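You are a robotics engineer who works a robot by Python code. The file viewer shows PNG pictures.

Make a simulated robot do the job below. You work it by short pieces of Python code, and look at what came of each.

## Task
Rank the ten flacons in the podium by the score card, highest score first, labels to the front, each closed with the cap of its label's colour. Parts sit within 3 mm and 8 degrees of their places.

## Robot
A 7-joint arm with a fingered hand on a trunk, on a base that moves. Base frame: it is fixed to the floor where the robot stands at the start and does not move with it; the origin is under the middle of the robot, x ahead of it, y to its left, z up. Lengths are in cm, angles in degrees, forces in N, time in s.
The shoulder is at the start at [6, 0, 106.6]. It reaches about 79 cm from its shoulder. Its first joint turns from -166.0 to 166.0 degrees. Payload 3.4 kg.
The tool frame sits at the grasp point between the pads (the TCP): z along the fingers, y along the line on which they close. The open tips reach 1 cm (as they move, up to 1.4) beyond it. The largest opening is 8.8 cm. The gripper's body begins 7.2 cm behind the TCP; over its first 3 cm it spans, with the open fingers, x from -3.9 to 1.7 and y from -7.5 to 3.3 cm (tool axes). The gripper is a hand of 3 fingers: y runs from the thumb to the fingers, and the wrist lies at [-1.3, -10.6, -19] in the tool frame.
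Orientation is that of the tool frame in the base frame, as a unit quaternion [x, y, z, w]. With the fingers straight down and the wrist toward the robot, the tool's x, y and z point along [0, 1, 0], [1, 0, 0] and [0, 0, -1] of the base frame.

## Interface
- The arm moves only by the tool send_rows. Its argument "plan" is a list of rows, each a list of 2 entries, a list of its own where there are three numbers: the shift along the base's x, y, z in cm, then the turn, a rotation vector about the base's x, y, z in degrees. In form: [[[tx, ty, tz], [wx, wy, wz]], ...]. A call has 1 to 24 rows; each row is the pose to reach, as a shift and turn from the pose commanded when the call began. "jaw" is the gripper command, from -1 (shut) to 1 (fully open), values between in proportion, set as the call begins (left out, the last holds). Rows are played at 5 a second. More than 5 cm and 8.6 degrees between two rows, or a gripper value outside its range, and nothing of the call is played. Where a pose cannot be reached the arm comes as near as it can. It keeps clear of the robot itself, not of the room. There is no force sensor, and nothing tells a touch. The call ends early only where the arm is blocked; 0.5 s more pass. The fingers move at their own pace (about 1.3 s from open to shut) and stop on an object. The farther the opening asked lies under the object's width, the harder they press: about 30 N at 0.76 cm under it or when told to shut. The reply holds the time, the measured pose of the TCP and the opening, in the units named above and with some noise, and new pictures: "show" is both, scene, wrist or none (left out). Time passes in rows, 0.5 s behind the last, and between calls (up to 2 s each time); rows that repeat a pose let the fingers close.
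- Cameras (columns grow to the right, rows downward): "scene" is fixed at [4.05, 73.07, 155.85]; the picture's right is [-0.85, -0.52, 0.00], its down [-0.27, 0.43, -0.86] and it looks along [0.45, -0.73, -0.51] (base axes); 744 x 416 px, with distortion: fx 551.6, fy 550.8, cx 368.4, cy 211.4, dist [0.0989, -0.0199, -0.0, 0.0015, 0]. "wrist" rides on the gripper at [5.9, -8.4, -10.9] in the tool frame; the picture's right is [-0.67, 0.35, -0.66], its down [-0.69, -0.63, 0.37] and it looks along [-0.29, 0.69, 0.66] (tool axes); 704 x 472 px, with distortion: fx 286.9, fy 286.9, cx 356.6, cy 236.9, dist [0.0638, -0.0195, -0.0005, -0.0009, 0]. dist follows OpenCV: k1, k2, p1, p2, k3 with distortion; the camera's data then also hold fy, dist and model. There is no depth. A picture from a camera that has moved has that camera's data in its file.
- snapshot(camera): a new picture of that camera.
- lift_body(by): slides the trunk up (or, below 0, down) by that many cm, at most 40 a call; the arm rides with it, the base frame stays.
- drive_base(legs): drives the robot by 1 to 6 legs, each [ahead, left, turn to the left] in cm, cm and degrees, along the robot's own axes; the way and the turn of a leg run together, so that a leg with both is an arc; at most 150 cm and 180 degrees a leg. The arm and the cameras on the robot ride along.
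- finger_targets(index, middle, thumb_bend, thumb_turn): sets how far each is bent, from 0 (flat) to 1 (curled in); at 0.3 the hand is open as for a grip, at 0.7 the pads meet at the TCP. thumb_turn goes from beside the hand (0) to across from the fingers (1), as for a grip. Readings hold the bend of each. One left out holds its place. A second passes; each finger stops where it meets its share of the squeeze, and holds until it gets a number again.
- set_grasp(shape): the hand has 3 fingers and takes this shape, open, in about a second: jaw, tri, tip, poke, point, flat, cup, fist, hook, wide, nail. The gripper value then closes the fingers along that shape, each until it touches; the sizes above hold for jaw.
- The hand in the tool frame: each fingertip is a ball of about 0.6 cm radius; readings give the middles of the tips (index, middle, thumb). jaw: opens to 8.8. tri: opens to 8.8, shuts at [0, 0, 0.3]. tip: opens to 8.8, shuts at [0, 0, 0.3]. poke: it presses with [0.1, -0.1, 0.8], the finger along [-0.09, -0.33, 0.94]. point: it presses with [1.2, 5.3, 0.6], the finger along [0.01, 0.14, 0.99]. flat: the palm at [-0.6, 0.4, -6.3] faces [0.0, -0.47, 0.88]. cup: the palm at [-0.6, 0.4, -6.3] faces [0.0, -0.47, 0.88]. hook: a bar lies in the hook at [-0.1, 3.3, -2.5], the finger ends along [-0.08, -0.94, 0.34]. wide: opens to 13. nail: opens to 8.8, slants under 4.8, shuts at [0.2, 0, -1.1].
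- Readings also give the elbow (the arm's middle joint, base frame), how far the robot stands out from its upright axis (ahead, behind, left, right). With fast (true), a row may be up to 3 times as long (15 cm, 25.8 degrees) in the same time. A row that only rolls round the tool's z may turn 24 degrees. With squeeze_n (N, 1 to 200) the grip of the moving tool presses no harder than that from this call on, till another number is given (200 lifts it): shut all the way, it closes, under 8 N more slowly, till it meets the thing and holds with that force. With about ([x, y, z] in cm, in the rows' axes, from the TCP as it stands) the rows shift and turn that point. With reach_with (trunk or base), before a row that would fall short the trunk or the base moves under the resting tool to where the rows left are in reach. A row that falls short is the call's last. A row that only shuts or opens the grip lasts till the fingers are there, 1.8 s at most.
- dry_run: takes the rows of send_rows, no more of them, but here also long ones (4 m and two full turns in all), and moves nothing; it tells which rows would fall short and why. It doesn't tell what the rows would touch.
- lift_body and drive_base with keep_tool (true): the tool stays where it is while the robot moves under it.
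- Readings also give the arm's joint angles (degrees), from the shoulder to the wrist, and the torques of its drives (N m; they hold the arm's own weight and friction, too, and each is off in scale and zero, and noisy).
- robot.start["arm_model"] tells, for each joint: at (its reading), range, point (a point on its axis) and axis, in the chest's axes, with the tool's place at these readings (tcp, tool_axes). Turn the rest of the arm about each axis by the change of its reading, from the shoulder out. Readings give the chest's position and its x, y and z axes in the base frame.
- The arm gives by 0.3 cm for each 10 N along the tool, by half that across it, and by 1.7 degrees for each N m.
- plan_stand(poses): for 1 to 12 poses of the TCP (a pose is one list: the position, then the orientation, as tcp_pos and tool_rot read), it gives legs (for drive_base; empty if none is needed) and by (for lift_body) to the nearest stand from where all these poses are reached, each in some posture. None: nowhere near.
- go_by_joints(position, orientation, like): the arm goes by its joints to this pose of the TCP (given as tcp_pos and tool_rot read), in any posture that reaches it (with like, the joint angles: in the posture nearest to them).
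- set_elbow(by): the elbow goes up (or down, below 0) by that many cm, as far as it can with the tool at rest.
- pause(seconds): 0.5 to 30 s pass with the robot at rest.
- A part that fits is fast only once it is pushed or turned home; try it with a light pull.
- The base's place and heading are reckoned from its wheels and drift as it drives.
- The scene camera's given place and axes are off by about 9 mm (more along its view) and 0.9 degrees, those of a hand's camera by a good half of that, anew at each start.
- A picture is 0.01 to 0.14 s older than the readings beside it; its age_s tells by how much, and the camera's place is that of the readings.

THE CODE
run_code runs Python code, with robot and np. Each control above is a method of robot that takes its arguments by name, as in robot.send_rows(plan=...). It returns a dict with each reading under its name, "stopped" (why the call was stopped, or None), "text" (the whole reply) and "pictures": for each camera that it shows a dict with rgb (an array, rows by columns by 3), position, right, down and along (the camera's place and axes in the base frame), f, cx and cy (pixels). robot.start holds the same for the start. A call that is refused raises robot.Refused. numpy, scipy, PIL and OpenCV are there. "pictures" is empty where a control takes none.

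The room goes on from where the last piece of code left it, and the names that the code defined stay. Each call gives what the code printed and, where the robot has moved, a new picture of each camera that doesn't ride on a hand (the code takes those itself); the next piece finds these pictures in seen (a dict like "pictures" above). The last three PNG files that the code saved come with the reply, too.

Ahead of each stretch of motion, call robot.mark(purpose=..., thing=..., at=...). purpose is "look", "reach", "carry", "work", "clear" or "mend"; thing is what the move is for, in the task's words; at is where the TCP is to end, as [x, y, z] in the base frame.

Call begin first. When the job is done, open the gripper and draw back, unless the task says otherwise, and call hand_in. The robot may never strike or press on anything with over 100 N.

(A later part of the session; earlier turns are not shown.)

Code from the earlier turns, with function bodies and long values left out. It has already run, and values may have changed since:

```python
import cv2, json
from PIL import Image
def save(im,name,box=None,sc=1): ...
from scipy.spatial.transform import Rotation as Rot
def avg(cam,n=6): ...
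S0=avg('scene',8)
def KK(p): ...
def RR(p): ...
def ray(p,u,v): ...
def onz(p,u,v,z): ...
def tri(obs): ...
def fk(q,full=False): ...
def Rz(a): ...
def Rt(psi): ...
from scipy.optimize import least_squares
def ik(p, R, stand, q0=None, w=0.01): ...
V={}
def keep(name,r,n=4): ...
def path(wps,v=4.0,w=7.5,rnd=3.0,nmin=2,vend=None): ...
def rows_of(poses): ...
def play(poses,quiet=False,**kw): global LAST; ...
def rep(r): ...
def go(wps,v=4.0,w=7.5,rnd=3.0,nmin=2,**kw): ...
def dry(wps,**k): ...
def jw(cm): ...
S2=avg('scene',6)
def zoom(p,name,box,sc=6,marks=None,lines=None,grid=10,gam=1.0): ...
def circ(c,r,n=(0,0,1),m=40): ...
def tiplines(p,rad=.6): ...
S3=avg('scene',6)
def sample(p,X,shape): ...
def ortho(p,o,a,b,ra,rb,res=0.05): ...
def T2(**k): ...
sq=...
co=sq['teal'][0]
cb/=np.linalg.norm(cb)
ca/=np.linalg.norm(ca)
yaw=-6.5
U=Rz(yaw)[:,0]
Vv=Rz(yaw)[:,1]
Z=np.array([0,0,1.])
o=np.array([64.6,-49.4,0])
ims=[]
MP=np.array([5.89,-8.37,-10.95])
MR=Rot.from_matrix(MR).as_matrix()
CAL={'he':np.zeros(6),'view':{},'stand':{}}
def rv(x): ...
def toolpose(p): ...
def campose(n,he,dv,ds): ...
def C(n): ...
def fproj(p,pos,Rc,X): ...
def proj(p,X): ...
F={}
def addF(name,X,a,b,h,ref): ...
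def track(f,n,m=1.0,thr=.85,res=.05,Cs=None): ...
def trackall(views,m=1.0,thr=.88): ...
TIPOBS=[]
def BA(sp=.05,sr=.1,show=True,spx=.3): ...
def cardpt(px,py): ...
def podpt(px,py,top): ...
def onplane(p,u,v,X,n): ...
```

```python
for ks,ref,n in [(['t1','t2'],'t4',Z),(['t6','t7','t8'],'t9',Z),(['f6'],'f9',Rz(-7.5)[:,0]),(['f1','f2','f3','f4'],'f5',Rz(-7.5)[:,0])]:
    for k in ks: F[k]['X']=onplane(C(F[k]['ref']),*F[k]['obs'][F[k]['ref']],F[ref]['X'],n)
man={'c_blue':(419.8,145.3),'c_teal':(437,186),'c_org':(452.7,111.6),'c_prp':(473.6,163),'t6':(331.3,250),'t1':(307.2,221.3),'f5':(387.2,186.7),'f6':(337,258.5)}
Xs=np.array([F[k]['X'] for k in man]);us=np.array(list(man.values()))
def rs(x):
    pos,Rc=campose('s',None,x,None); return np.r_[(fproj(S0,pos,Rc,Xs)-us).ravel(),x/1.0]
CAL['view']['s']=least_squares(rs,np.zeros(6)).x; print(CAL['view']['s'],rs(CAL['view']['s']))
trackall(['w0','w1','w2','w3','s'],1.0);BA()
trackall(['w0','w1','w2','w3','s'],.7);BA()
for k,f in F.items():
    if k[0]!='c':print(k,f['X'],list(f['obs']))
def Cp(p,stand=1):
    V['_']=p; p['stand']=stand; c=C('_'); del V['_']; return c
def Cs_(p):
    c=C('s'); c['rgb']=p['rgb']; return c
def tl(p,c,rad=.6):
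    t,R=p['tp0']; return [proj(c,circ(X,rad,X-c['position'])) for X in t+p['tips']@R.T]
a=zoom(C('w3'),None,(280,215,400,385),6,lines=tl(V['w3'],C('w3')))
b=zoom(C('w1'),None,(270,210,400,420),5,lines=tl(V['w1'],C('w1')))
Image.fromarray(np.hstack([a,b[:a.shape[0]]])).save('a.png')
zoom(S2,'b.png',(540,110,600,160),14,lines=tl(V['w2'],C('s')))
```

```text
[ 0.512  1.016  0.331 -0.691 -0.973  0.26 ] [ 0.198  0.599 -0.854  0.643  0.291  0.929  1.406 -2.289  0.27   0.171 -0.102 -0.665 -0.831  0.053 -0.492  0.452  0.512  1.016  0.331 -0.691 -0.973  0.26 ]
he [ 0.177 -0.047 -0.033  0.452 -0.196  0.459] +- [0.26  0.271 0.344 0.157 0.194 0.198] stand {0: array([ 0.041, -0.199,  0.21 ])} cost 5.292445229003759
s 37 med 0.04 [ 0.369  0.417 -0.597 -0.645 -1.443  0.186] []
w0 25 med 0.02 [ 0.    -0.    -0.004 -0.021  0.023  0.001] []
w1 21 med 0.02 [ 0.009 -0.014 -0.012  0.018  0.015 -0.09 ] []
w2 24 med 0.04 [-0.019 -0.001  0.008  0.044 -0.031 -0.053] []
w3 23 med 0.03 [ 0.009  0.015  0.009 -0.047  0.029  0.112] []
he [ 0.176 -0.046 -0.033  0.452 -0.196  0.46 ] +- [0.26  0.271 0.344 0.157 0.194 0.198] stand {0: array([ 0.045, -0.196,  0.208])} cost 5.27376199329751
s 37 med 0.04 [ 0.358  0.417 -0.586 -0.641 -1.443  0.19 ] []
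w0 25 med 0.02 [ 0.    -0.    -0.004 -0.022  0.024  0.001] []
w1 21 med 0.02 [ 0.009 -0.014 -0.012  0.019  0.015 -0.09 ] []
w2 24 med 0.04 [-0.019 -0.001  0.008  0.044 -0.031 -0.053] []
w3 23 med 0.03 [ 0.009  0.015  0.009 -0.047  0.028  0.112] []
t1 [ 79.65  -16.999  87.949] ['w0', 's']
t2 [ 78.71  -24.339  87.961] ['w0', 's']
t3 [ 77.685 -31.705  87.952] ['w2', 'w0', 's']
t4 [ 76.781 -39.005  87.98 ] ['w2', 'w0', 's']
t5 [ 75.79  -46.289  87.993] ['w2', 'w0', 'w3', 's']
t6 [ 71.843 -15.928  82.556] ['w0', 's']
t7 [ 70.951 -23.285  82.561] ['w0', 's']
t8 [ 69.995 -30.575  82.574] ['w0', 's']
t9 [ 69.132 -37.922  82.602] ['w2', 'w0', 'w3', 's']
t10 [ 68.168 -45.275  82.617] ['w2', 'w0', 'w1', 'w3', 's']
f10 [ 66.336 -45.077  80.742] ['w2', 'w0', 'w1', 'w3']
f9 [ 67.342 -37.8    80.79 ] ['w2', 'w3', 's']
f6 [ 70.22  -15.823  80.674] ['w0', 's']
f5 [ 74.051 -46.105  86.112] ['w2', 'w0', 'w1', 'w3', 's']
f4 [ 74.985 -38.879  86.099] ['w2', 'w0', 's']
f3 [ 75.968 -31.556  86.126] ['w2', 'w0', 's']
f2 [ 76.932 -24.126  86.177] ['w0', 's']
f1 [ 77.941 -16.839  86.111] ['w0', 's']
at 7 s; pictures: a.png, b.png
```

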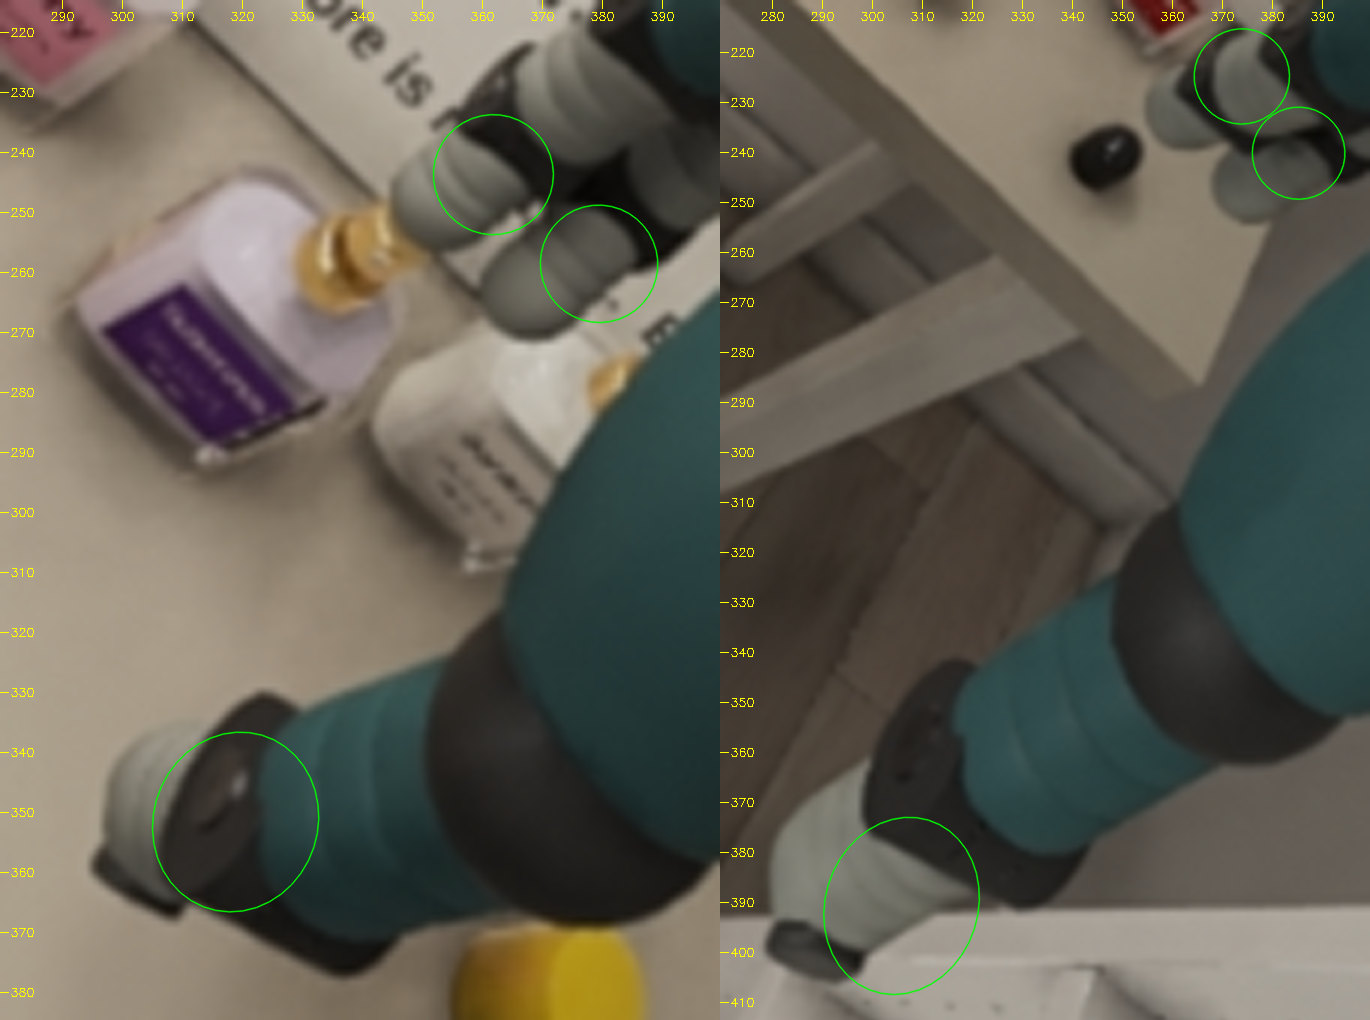

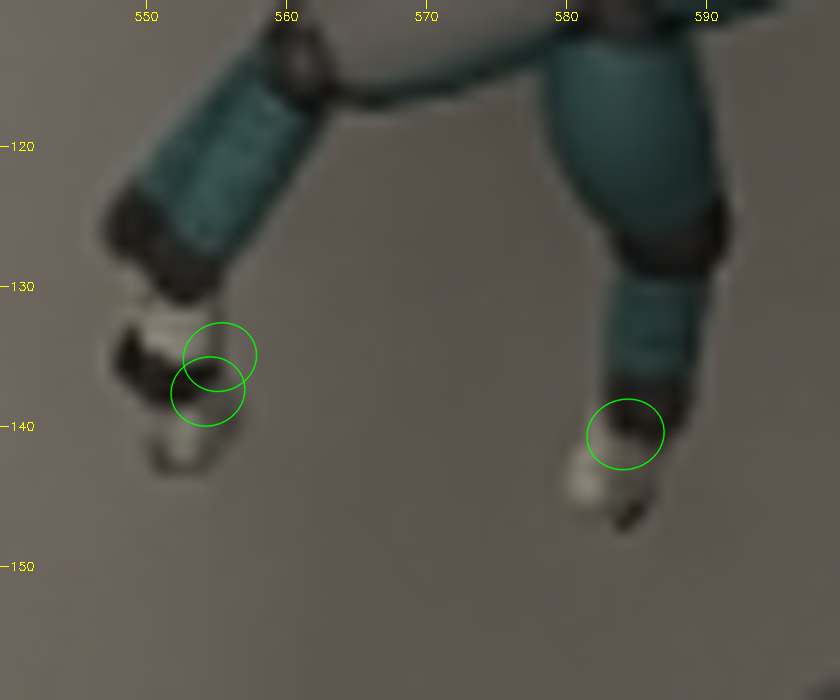

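```python
TIPOBS[:]=[(V['w1']['tips'][0],(363.5,229.5),2.5),(V['w1']['tips'][1],(378,245),2.5),(V['w3']['tips'][0],(355,246.5),2.5),(V['w3']['tips'][1],(370,261.5),2.5),(V['w3']['tips'][2],(310,349),3.5),(V['w1']['tips'][2],(294,387),5)]
BA()
for k in ('t1','t5','t6','t10','f10','f6'): print(k,F[k]['X'])
a=zoom(S2,None,(540,110,600,160),10,lines=tl(V['w2'],C('s')))
b=zoom(S3,None,(480,130,540,180),10,lines=tl(V['w3'],C('s')))
Image.fromarray(np.hstack([a,b])).save('a.png')
Image.fromarray(np.hstack([zoom(C('w1'),None,(258,103,308,158),9),zoom(C('w2'),None,(298,205,348,260),9),zoom(C('s'),None,(457,165,507,220),9)])).save('b.png')
zoom(C('w3'),'c.png',(190,130,360,300),8)
```

```text
he [ 0.114 -0.045 -0.689  0.422 -0.237  0.43 ] +- [0.108 0.136 0.166 0.155 0.192 0.194] stand {0: array([ 0.022, -0.199,  0.205])} cost 8.879638185867845
s 37 med 0.04 [ 0.292  0.394 -0.189 -0.722 -1.512  0.201] []
w0 25 med 0.02 [ 0.    -0.    -0.008 -0.017  0.042  0.001] []
w1 21 med 0.02 [ 0.012 -0.015 -0.011  0.018  0.01  -0.093] []
w2 24 med 0.04 [-0.025 -0.003  0.007  0.041 -0.026 -0.052] []
w3 23 med 0.03 [ 0.013  0.017  0.012 -0.046  0.02   0.109] []
tips [[2.6, -1.1], [-0.6, -1.7], [-1.4, -0.1], [1.0, -0.7], [-0.6, 2.8], [1.9, 2.6]]
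t1 [ 79.637 -17.046  88.609]
t5 [ 75.798 -46.343  88.67 ]
t6 [ 71.837 -15.981  83.209]
t10 [ 68.182 -45.336  83.287]
f10 [ 66.35 -45.14  81.41]
f6 [ 70.216 -15.878  81.326]
at 7 s; pictures: a.png, b.png, c.png
```

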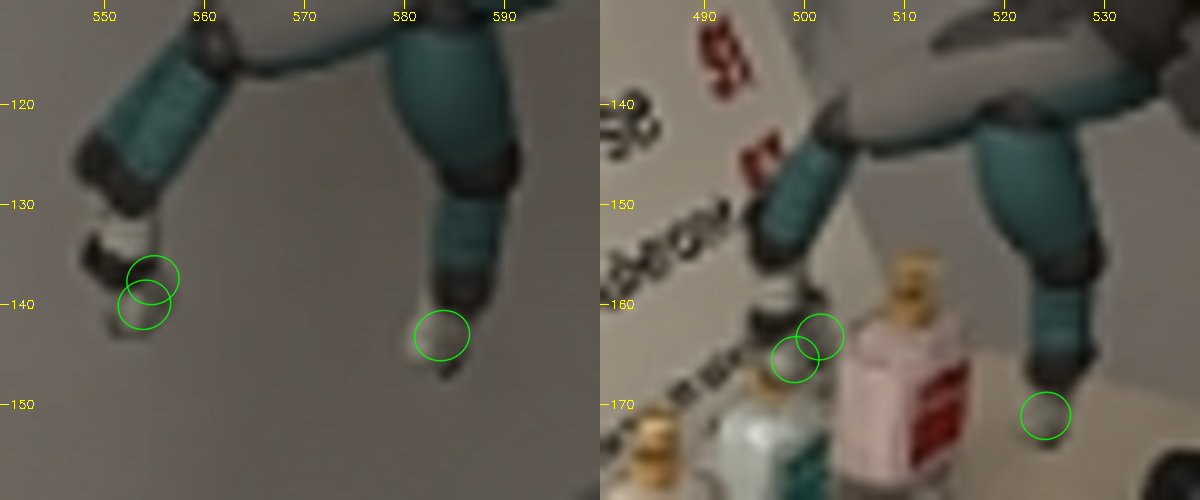

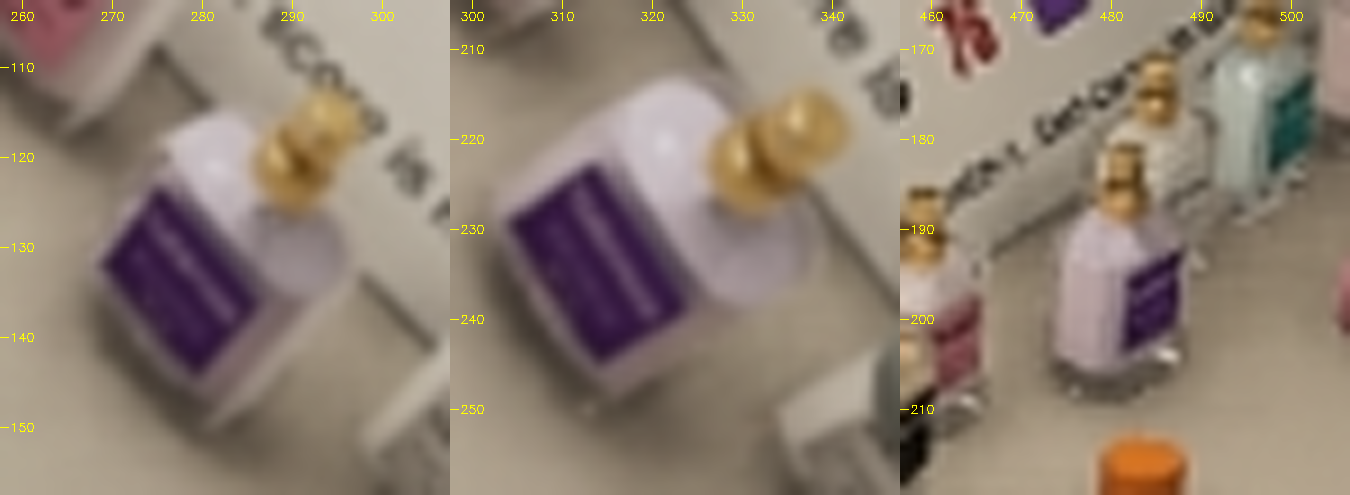

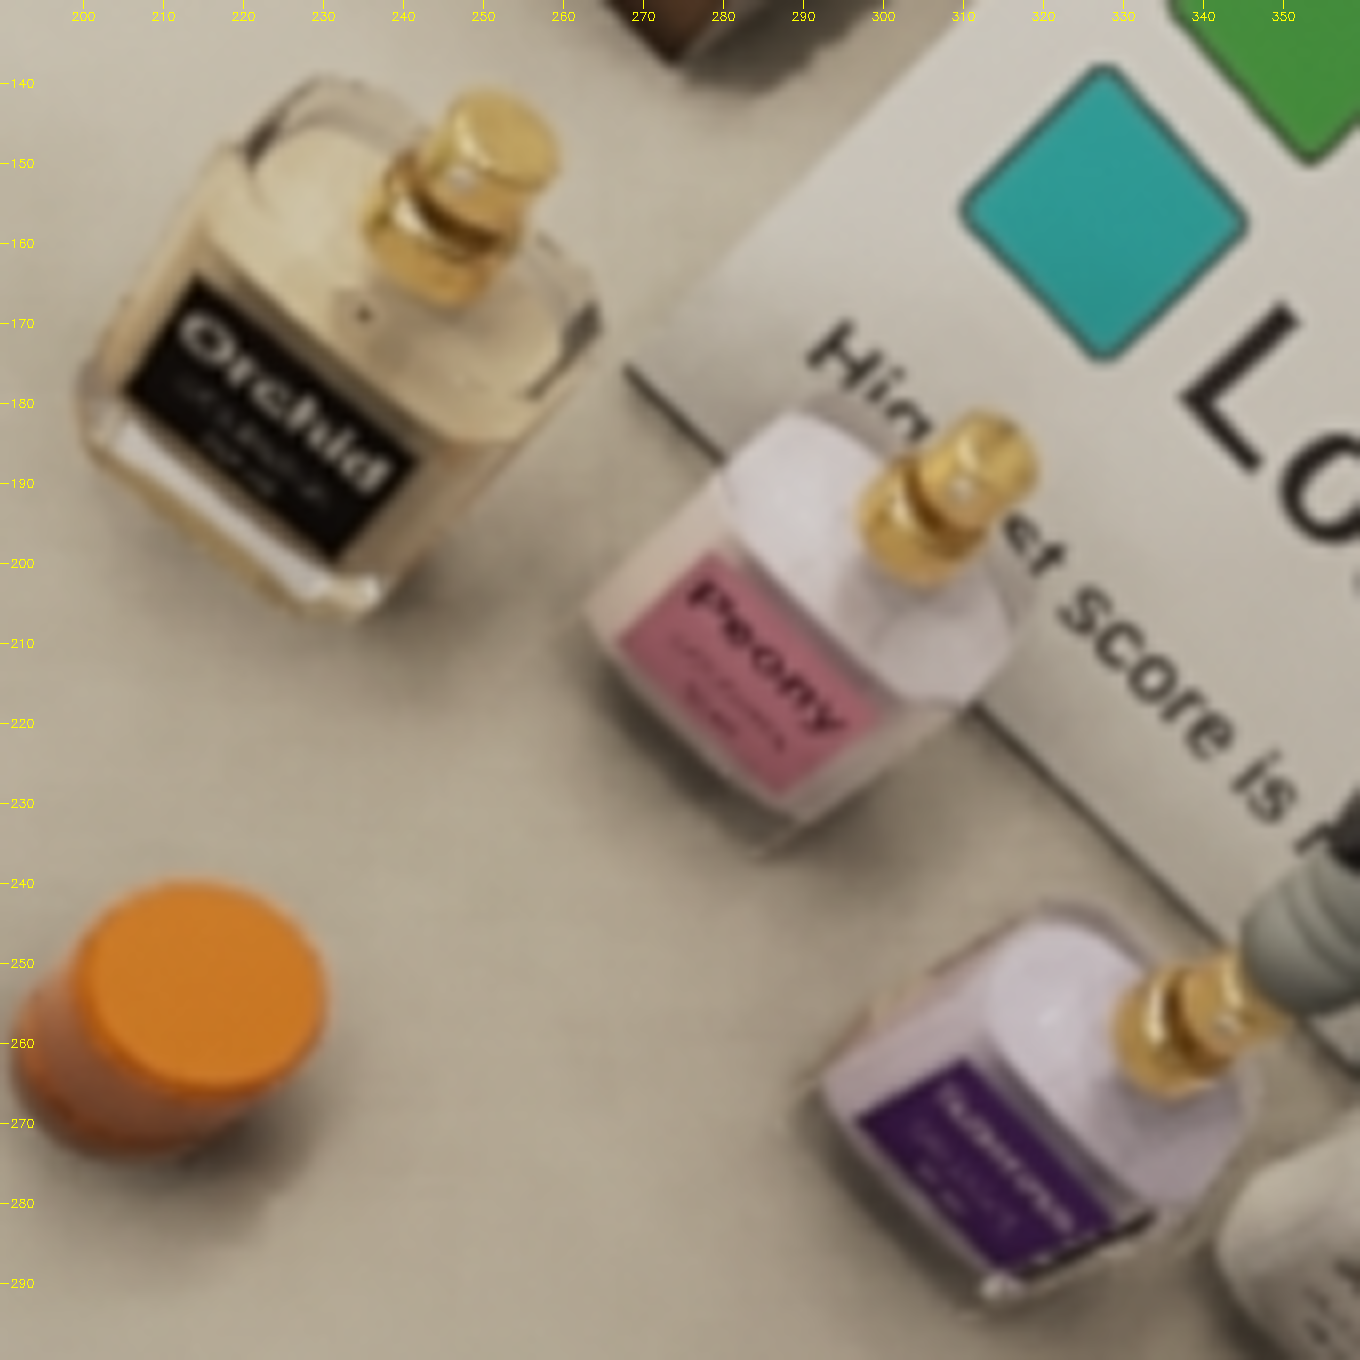

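```python
def T(**k): return tri([(C(n),u,v) for n,(u,v) in k.items()])
L={'TL':T(w1=(275.4,123),w2=(313.6,222.7),w3=(310.3,261.7),s=(482,195.8)),'TR':T(w1=(286.4,136.4),w2=(324.2,238.4),w3=(329.3,282.7),s=(487.7,192.1)),'BR':T(w1=(279.6,144.4),w2=(314.6,245.2),w3=(315.2,289.9),s=(487.4,200.1)),'BL':T(w1=(268.7,131.8),w2=(303.7,229),w3=(296.4,269.6),s=(481.6,203.8)),'top':T(w1=(294.2,115.7),w2=(337.8,218.4),s=(481.6,181.2))}
for k,v in L.items(): print(k,*v)
print('table corner',*T(w1=(365.3,286.3),w2=(396.8,451),s=(563.3,176.8)))
print('card corner',*T(w3=(267.5,175.5),w2=(297,169.5),s=(438,212)))
print('pod corner',*T(w3=(274,137.5),w2=(308.5,146.5),w0=(393,185)))
zoom(C('w3'),'a.png',(90,0,370,150),5)
zoom(C('w2'),'b.png',(135,0,285,110),9)
zoom(C('s'),'c.png',(372,205,432,270),16)
```

```text
TL [ 50.941 -59.172  84.02 ] [array([-0.1,  0.1]), array([-0.3, -0. ]), array([0. , 0.5]), array([-0.2, -0.2])]
TR [ 50.299 -61.968  84.049] [array([ 0.1, -0.2]), array([-0.3,  0.6]), array([ 0. , -0.7]), array([ 0., -0.])]
BR [ 50.155 -61.999  81.54 ] [array([0.1, 0.2]), array([-0.5,  0.2]), array([ 0.1, -0.7]), array([ 0.1, -0.1])]
BL [ 50.815 -59.13   81.507] [array([-0.2, -0.2]), array([-0.1,  0.3]), array([0.1, 0.4]), array([-0.2, -0.1])]
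top [ 51.927 -60.83   87.46 ] [array([ 0.3, -0.1]), array([ 0.1, -0.2]), array([0.1, 0.3])]
table corner [ 37.004 -91.613  79.708] [array([0.2, 0.1]), array([-0.6, -0. ]), array([-0.1, -0.2])]
card corner [ 60.311 -51.359  79.817] [array([ 0.6, -0.2]), array([-0. , -0.2]), array([0.2, 0.3])]
pod corner [ 66.26  -49.279  79.983] [array([ 1.7, -1.1]), array([-1.2,  0.2]), array([-0. ,  0.2])]
at 7 s; pictures: a.png, b.png, c.png
```

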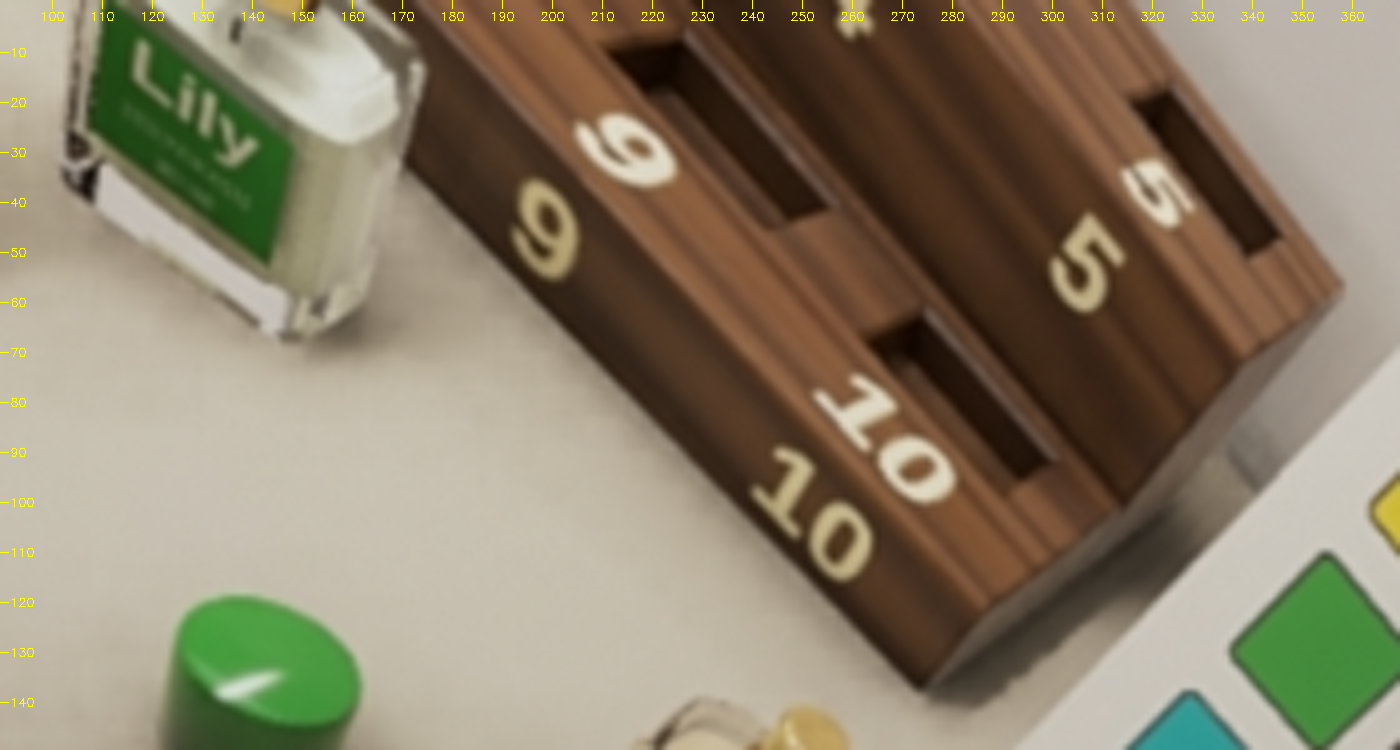

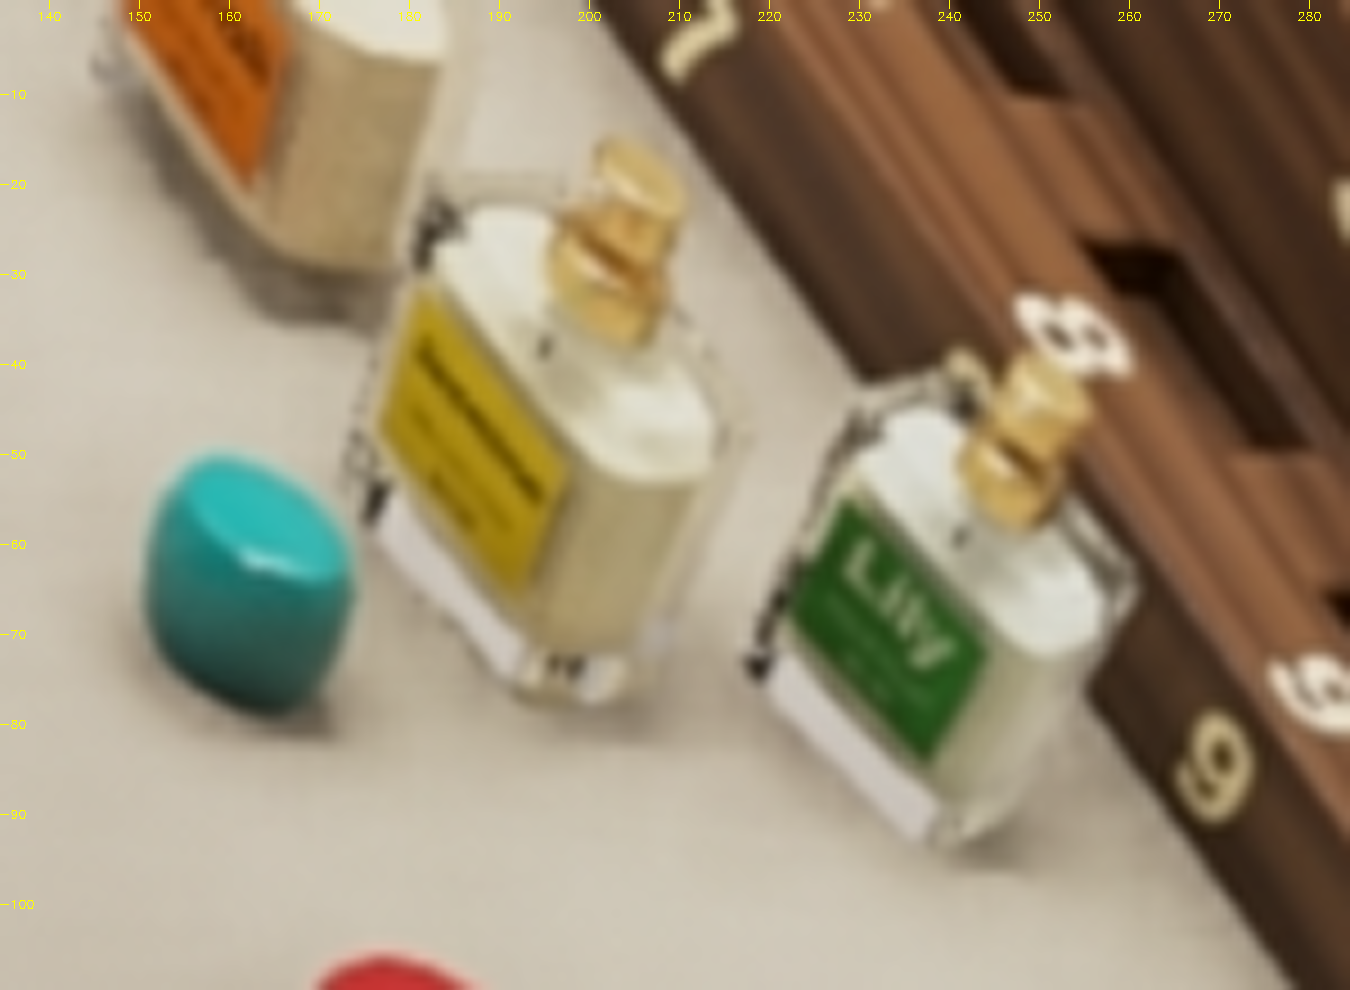

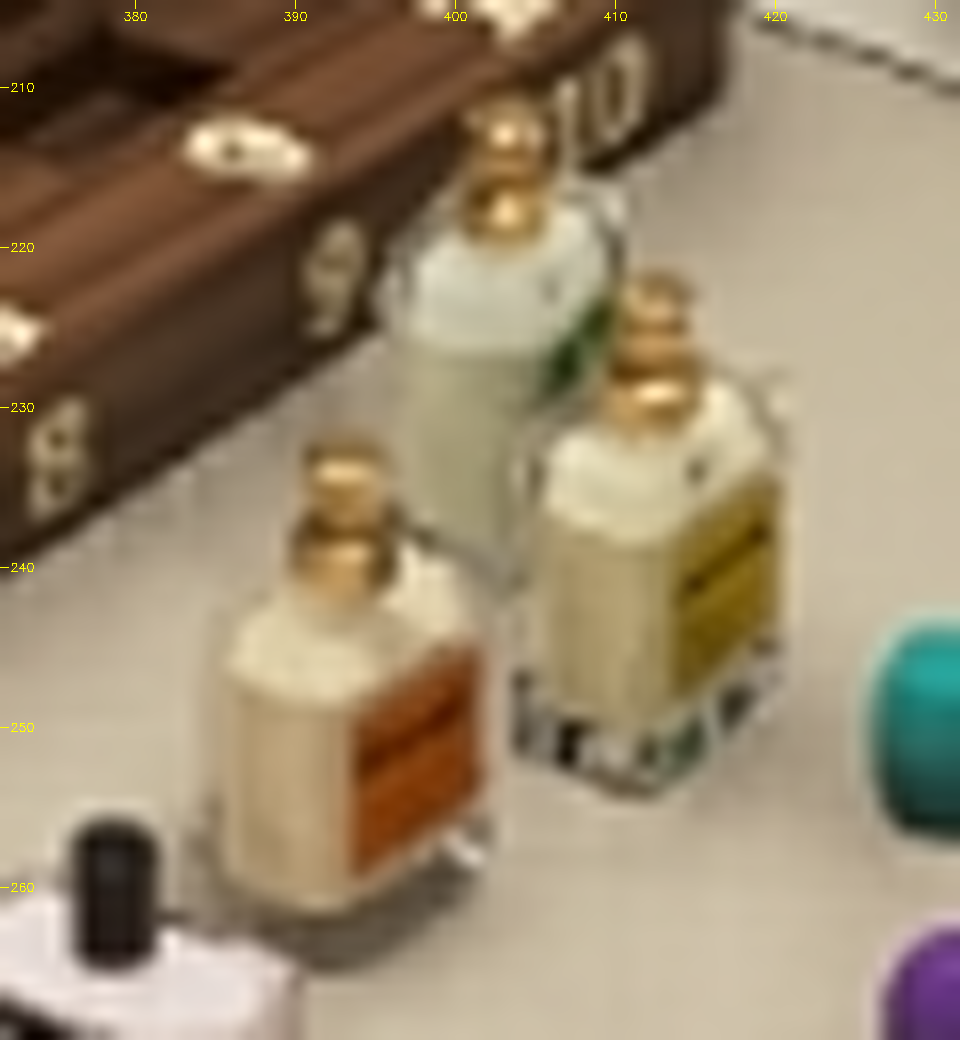

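```python
from scipy.ndimage import map_coordinates, gaussian_filter
ZT=79.72
def edge_search(p,uv,nrm,rng=2.0,sig=.6,fn=None,sign=0):
    key='g%.1f'%sig
    im=gaussian_filter(p['rgb'].astype(np.float32),(sig,sig,0)) if key not in p else p[key]; p[key]=im
    if fn is not None: im=fn(im)[...,None]
    t=np.arange(-rng-.5,rng+.51,.125); P=uv[:,None,:]+t[None,:,None]*nrm[:,None,:]
    val=cv2.remap(im,P[...,0].astype(np.float32),P[...,1].astype(np.float32),cv2.INTER_CUBIC).reshape(len(uv),len(t),-1)
    d=val[:,8:]-val[:,:-8]; g=np.linalg.norm(d,axis=2) if sign==0 else sign*d[...,0]; tt=t[4:-4]
    j=g.argmax(1); gm=g.max(1); w=np.clip(g-.75*gm[:,None],0,None)*(np.abs(tt[None]-tt[j][:,None])<1.2); off=(w*tt).sum(1)/(w.sum(1)+1e-9)
    H,W=im.shape[:2]
    ok=(j>0)&(j<len(tt)-1)&(uv[:,0]>3)&(uv[:,0]<W-4)&(uv[:,1]>3)&(uv[:,1]<H-4)
    return off,gm*ok
def seg(a,b,n=10,m=.12): t=np.linspace(m,1-m,n)[:,None]; return np.array(a)*(1-t)+np.array(b)*t
def efit(model,x0,sig0,rngs=(3,2,1.2,1.2),gmin=6,verbose=True,s=.3):
    # model(x)-> list of (view, 3D polyline[, opts]) ; fits by nearest strong edges
    x=np.array(x0,float);x0=x.copy();sig0=np.array(sig0,float)
    for rng in rngs:
        tg=[]
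        for it in model(x):
            p,X=it[:2];op=it[2] if len(it)>2 else {}
            uv=proj(p,X);tn=np.gradient(uv,axis=0);tn/=np.linalg.norm(tn,axis=1)[:,None]+1e-9;nr=np.c_[-tn[:,1],tn[:,0]]
            off,g=edge_search(p,uv,nr,rng,fn=op.get('fn'),sign=op.get('sign',0)); w=(g>op.get('gmin',gmin))*op.get('w',1.)
            if p.get('mask') is not None:
                ii=np.clip(np.round(uv).astype(int),0,[703,471]); w=w*(~p['mask'][ii[:,1],ii[:,0]])
            tg.append((uv+nr*off[:,None],nr,w))
        def f(x,raw=False):
            e=np.concatenate([((proj(it[0],it[1])-t)*n).sum(1)*w for it,(t,n,w) in zip(model(x),tg)])
            if raw: return e
            e=e/s; return np.r_[np.sign(e)*np.sqrt(2*np.log1p(e*e/2)),(x-x0)/sig0]
        r_=least_squares(f,x,x_scale=sig0); x=r_.x
    e=f(x,True);w=np.concatenate([t[2] for t in tg])>0
    sd=np.sqrt(np.diag(np.linalg.inv(r_.jac.T@r_.jac)))
    if verbose: print('fit',x,'\n  sd',sd,'n',w.sum(),'/',len(w),'med',round(float(np.median(np.abs(e[w]))),2) if w.any() else None)
    return x
FL=dict(d=1.33,lw=1.45,l0=1.8,l1=4.32,H=7.75,ra=.6,za=6.9,rc=.72,zc0=5.9,zc1=6.6,bw=2.1,bh=5.3)
def cylsil(p,o,R,r,z0,z1,n=5):
    c=R.T@(p['position']-o); D=np.hypot(c[0],c[1]); a0=np.arctan2(c[1],c[0]); da=np.arccos(min(r/D,1)); out=[]
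    for a in (a0+da,a0-da): out.append(seg([r*np.cos(a),r*np.sin(a),z0],[r*np.cos(a),r*np.sin(a),z1],n)@R.T+o)
    return out
def arc(p,o,R,r,z,a1,a2,n=14):
    c=R.T@(p['position']-o); a=np.arctan2(c[1],c[0])+np.radians(np.linspace(a1,a2,n))
    return np.c_[r*np.cos(a),r*np.sin(a),np.full(n,z)]@R.T+o
def label(o,R,f=FL,n=10):
    c=[np.array([-f['d'],a*f['lw'],z]) for a,z in ((1,f['l1']),(-1,f['l1']),(-1,f['l0']),(1,f['l0']))]
    return [seg(c[i],c[(i+1)%4],n)@R.T+o for i in range(4)]
def pump(p,o,R,f=FL):
    return [arc(p,o,R,f['ra'],f['H'],95,265)]+cylsil(p,o,R,f['ra'],f['za']+.1,f['H'])
def fl_lines(p,o,R,f=FL):
    bx=np.array([[-1,1],[-1,-1],[1,-1],[1,1],[-1,1]])*[f['d'],f['bw']]
    ls=[(proj(p,l),(0,255,0)) for l in label(o,R,f)+pump(p,o,R,f)]
    ls+=[(proj(p,np.c_[bx,np.full(5,z)]@R.T+o),(0,200,255)) for z in (0,f['bh'])]
    ls+=[(proj(p,l),(255,0,255)) for l in [arc(p,o,R,f['rc'],f['zc0'],-90,90)]+cylsil(p,o,R,f['rc'],f['zc0'],f['zc1'])]
    return ls
def around(p,X,rad,sz=450,lines=None,gam=1.0,grid=10):
    u=proj(p,X)[0]; h=max(int(rad*p['f']/((np.array(X)-p['position'])@p['along'])),8); sc=max(1,int(round(sz/(2*h))))
    H,W=p['rgb'].shape[:2]; u=np.clip(u,h,[W-h,H-h])
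    c=zoom(p,None,(u[0]-h,u[1]-h,u[0]+h,u[1]+h),sc,lines=lines,gam=gam,grid=grid)
    return cv2.resize(c,(sz,sz),interpolation=cv2.INTER_AREA) if c.size else np.zeros((sz,sz,3),np.uint8)
def sheet(ims,name,nc=3):
    ims=list(ims)
    while len(ims)%nc and len(ims)>nc: ims.append(ims[0]*0)
    Image.fromarray(np.vstack([np.hstack(ims[i:i+nc]) for i in range(0,len(ims),nc)])).save(name)
Cs={n:C(n) for n in V}
FP={'tub':[51.9,-60.85,-13],'orch':None}
o_=onz(Cs['w3'],252.6,146.8,87.46); a_=onz(Cs['w3'],214.2,163.7,84.03)-onz(Cs['w3'],241.9,187.2,84.03); FP['orch']=[o_[0],o_[1],np.degrees(np.arctan2(-a_[0],a_[1]))]
o_=onz(Cs['w3'],313.5,186,87.46); a_=onz(Cs['w3'],278.5,198,84.03)-onz(Cs['w3'],299.5,218.5,84.03); FP['peony']=[o_[0],o_[1],np.degrees(np.arctan2(-a_[0],a_[1]))]
print(FP)
ks=['d','lw','l0','l1','H','ra']
def m(x):
    f=dict(FL);f.update(zip(ks,x[9:]));out=[]
    for i,k in enumerate(FP):
        o=np.array([x[3*i],x[3*i+1],ZT]);R=Rz(x[3*i+2])
        for n in ('w1','w2','w3','s'):
            if k=='peony' and n=='s': continue
            out+=[(Cs[n],l) for l in label(o,R,f)]
            if not(k=='tub' and n=='w3'): out+=[(Cs[n],l) for l in pump(Cs[n],o,R,f)]
    return out
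x=efit(m,np.r_[np.ravel(list(FP.values())),[FL[k] for k in ks]],[1,1,10]*3+[.3]*6,rngs=(2,1.5,1.2))
FL.update(zip(ks,x[9:]));
for i,k in enumerate(FP): FP[k]=x[3*i:3*i+3]
def fpose(k): return np.array([FP[k][0],FP[k][1],ZT]),Rz(FP[k][2])
sheet([around(Cs[n],fpose(k)[0]+[0,0,4],5,480,fl_lines(Cs[n],*fpose(k))) for k in FP for n in ('w1','w2','w3')],'a.png')
```

```text
{'tub': [51.9, -60.85, -13], 'orch': [np.float64(54.84761921906832), np.float64(-48.581820164680565), np.float64(-4.872069823278997)], 'peony': [np.float64(56.05733232431123), np.float64(-54.78310559117986), np.float64(-8.688652703132341)]}
fit [ 51.994 -60.869 -12.686  54.807 -48.605  -3.802  56.074 -54.852  -7.809   1.373   1.477   1.521   4.329   7.779   0.601] 
  sd [0.016 0.009 0.349 0.015 0.005 0.295 0.017 0.007 0.398 0.019 0.004 0.019 0.016 0.015 0.005] n 580 / 680 med 0.18
at 7 s; pictures: a.png
```

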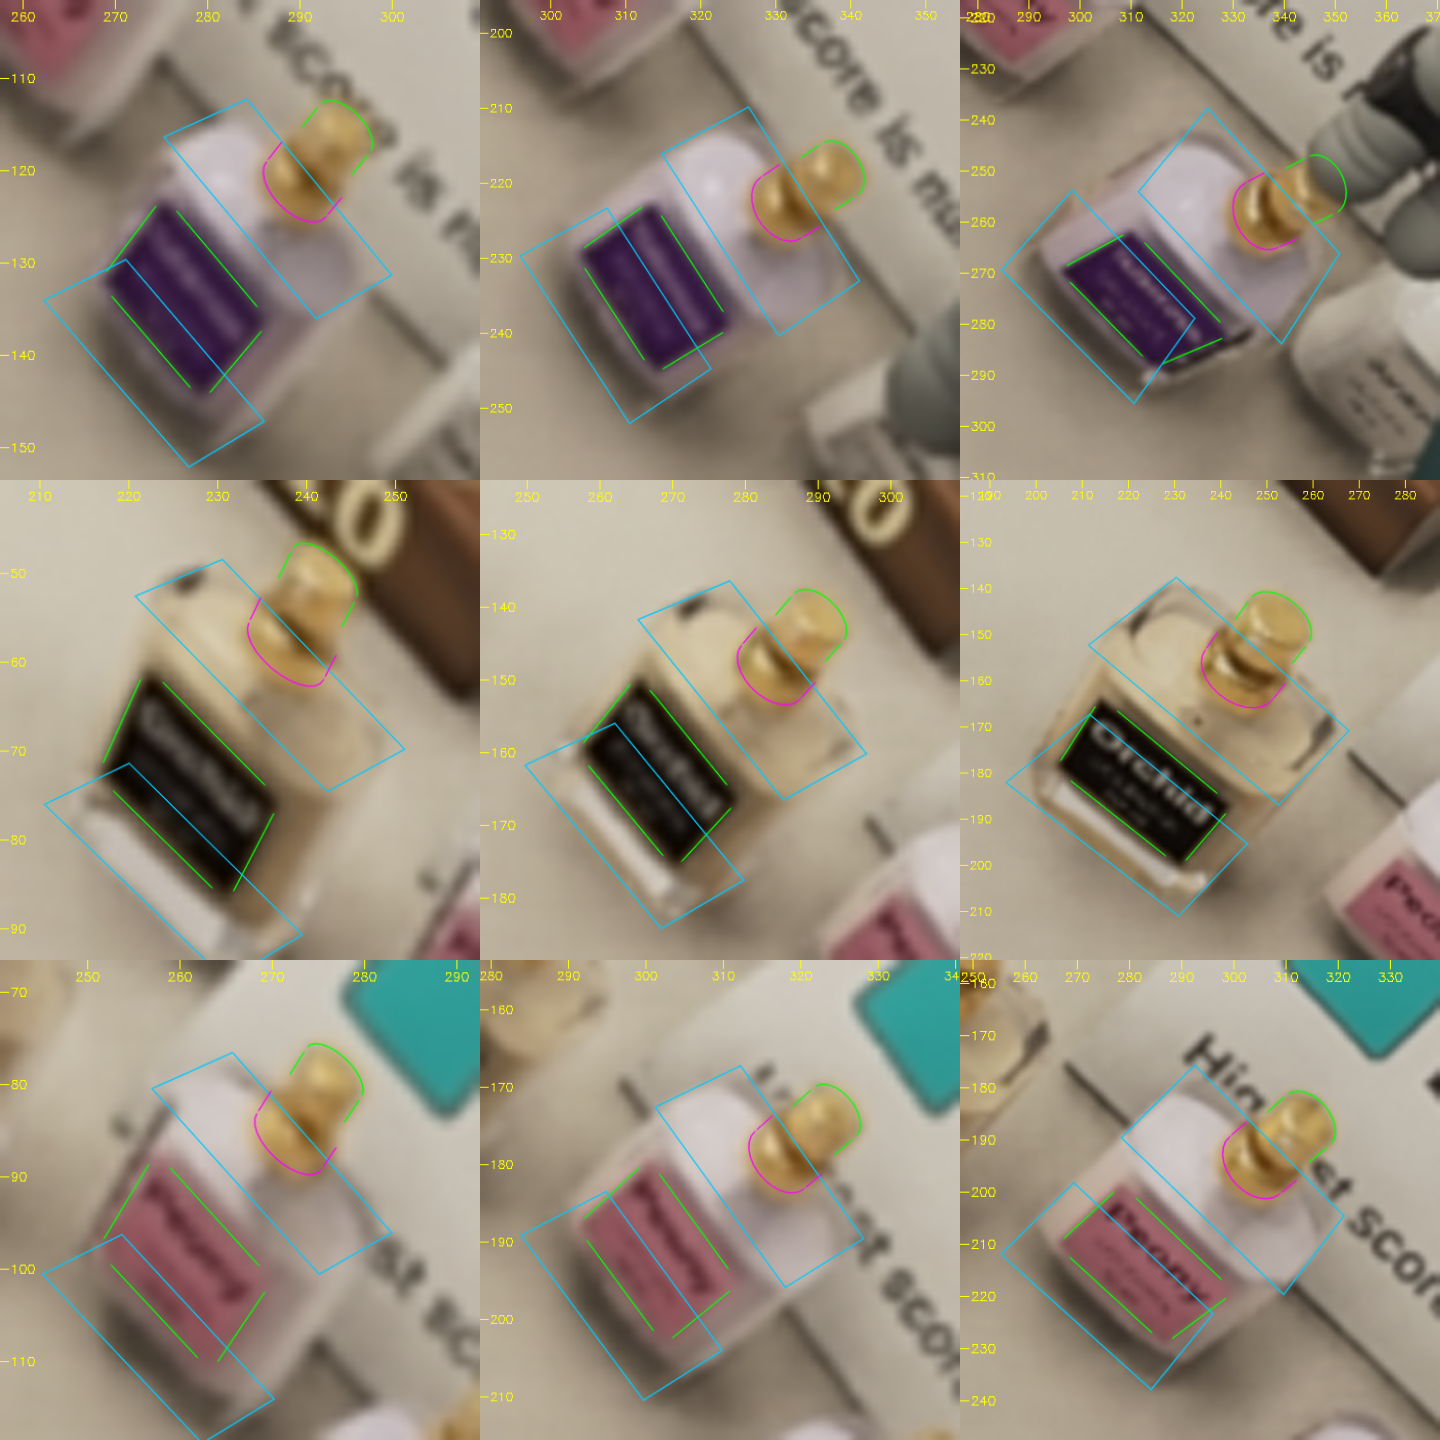

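```python
PD=dict(x=80.9,y=-32.15,yaw=-7.47,pitch=7.39,du=7.7,z1=88.64,z2=83.25,hw=2.25,hd=1.45)
def pocket(i,P=None):
    P=P or PD; R=Rz(P['yaw']); j=(i-1)%5
    return np.array([P['x'],P['y'],P['z1'] if i<=5 else P['z2']])+R@[0 if i<=5 else -P['du'],(2-j)*P['pitch'],0],R
def prim(i,P=None,n=10):
    P=P or PD;o,R=pocket(i,P); c=np.array([[-1,1,0],[-1,-1,0],[1,-1,0],[1,1,0]])*[P['hd'],P['hw'],0]
    return [seg(c[k],c[(k+1)%4],n)@R.T+o for k in range(4)]
def ortho_pod(p,top,res=.04,vr=(-19,19),ur=(-5.5,3.5),gam=.6):
    o,R=pocket(3 if top else 8); im=ortho(p,o,-R[:,1],-R[:,0],vr,(-ur[1],-ur[0]),res)[0]; im=(255*(im/255.)**gam).astype(np.uint8)
    for i in (range(1,6) if top else range(6,11)):
        for l in prim(i):
            q=(l-o)@R; cv2.polylines(im,[np.round(np.c_[(-q[:,1]-vr[0])/res,(-q[:,0]+ur[1])/res]*16).astype(np.int32)],False,(0,255,0),1,cv2.LINE_AA,4)
    return im
sheet([ortho_pod(Cs[n],t,.05) for n in ('w0','w2','w3','s') for t in (1,0)],'a.png',2)
```

```text
at 7 s; pictures: a.png
```

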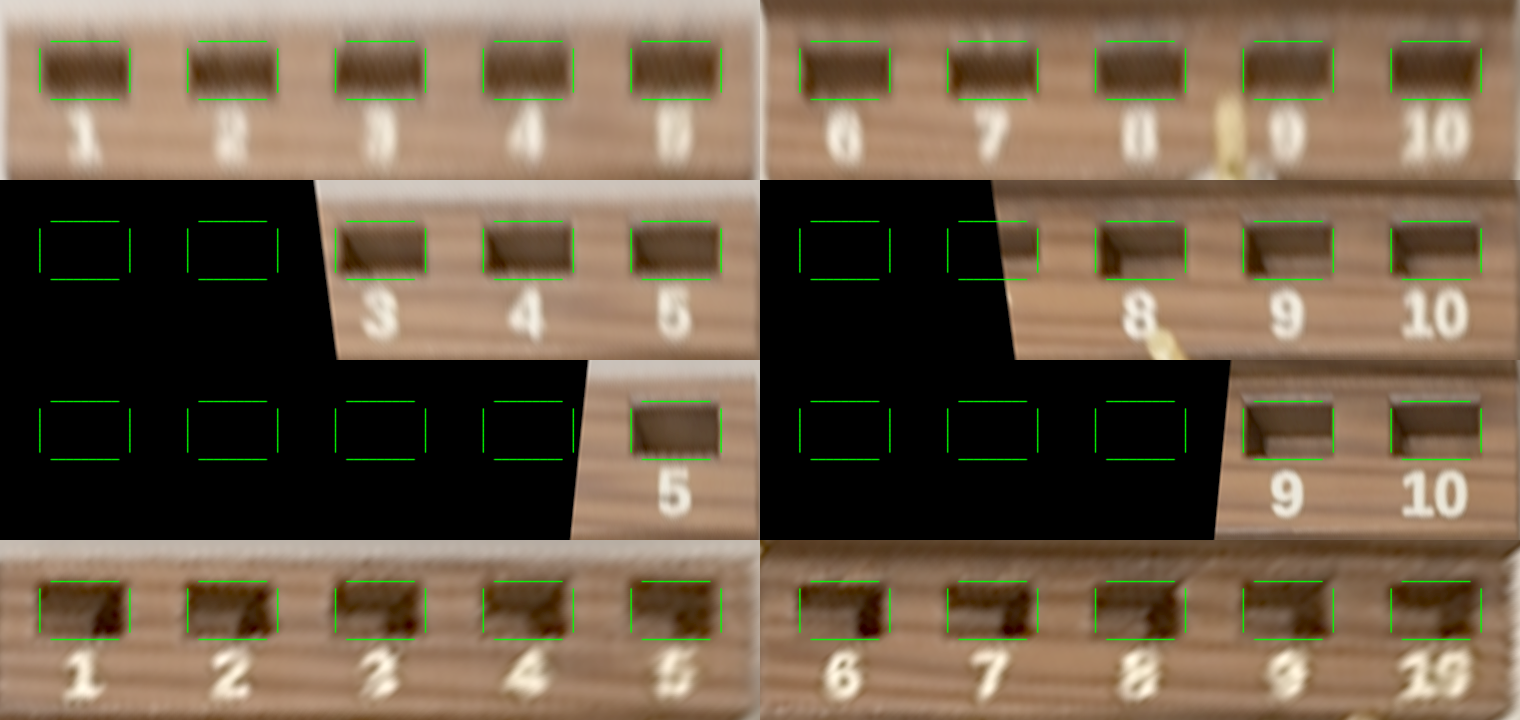

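```python
def graspA(k,h=4.0):
    o,R=fpose(k); Rg=Rt(FP[k][2]); return o+[0,0,h+.3]+Rg[:,0]*.1,Rg
g,Rg=graspA('tub')
robot.mark(purpose='reach',thing='Tuberose flacon',at=g.round(1).tolist())
r=go([(g+[0,0,8],Rg),(g+[0,0,3.5],Rg)],rnd=2,jaw=jw(4.8))
def view(name,r,stand=1,ba=True,n=4):
    p=keep(name,r,n); p['stand']=stand; C(name)
    if ba:
        trackall([name],.7); nobs=sum(name in f['obs'] for f in F.values())
        if nobs>=3: BA(show=False); print(name,nobs,CAL['view'][name])
        else: print('few features',nobs)
    Cs.update({k:C(k) for k in V}); return Cs[name]
p=view('w4',r)
save(p['rgb'],'a.png',None,2)
around_=around(p,fpose('tub')[0]+[0,0,4],6,900,fl_lines(p,*fpose('tub'))+tl(V['w4'],p)); Image.fromarray(around_).save('b.png')
```

```text
t 8.5 tcp [52.0, -60.68, 87.61] err [-0.016  0.091  0.09 ] rerr [-0.072  0.089 -0.138] w 4.65 q [-8.6, 36.1, -53.3, 118.5, 94.9, 42.2, -104.6] 
   tips [[0.51, 2.93, 0.36], [-0.9, 3.06, 0.38], [-0.14, -3.1, 0.17]] tq [-0.06, -7.88, -2.27, -3.22, 0.36, 0.07, -0.01] chestz 106.64
he [ 0.173 -0.054 -0.743  0.502 -0.279  0.585] +- [0.101 0.135 0.162 0.113 0.183 0.166] stand {0: array([ 0.114, -0.198,  0.236])} cost 11.032019624110399
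tips [[2.5, -1.1], [-0.7, -1.8], [-1.4, -0.1], [0.9, -0.8], [-0.3, 2.5], [2.5, 2.1]]
w4 11 [ 0.013  0.044  0.007 -0.024 -0.038 -0.026]
at 8 s; pictures: scene, a.png, b.png
```

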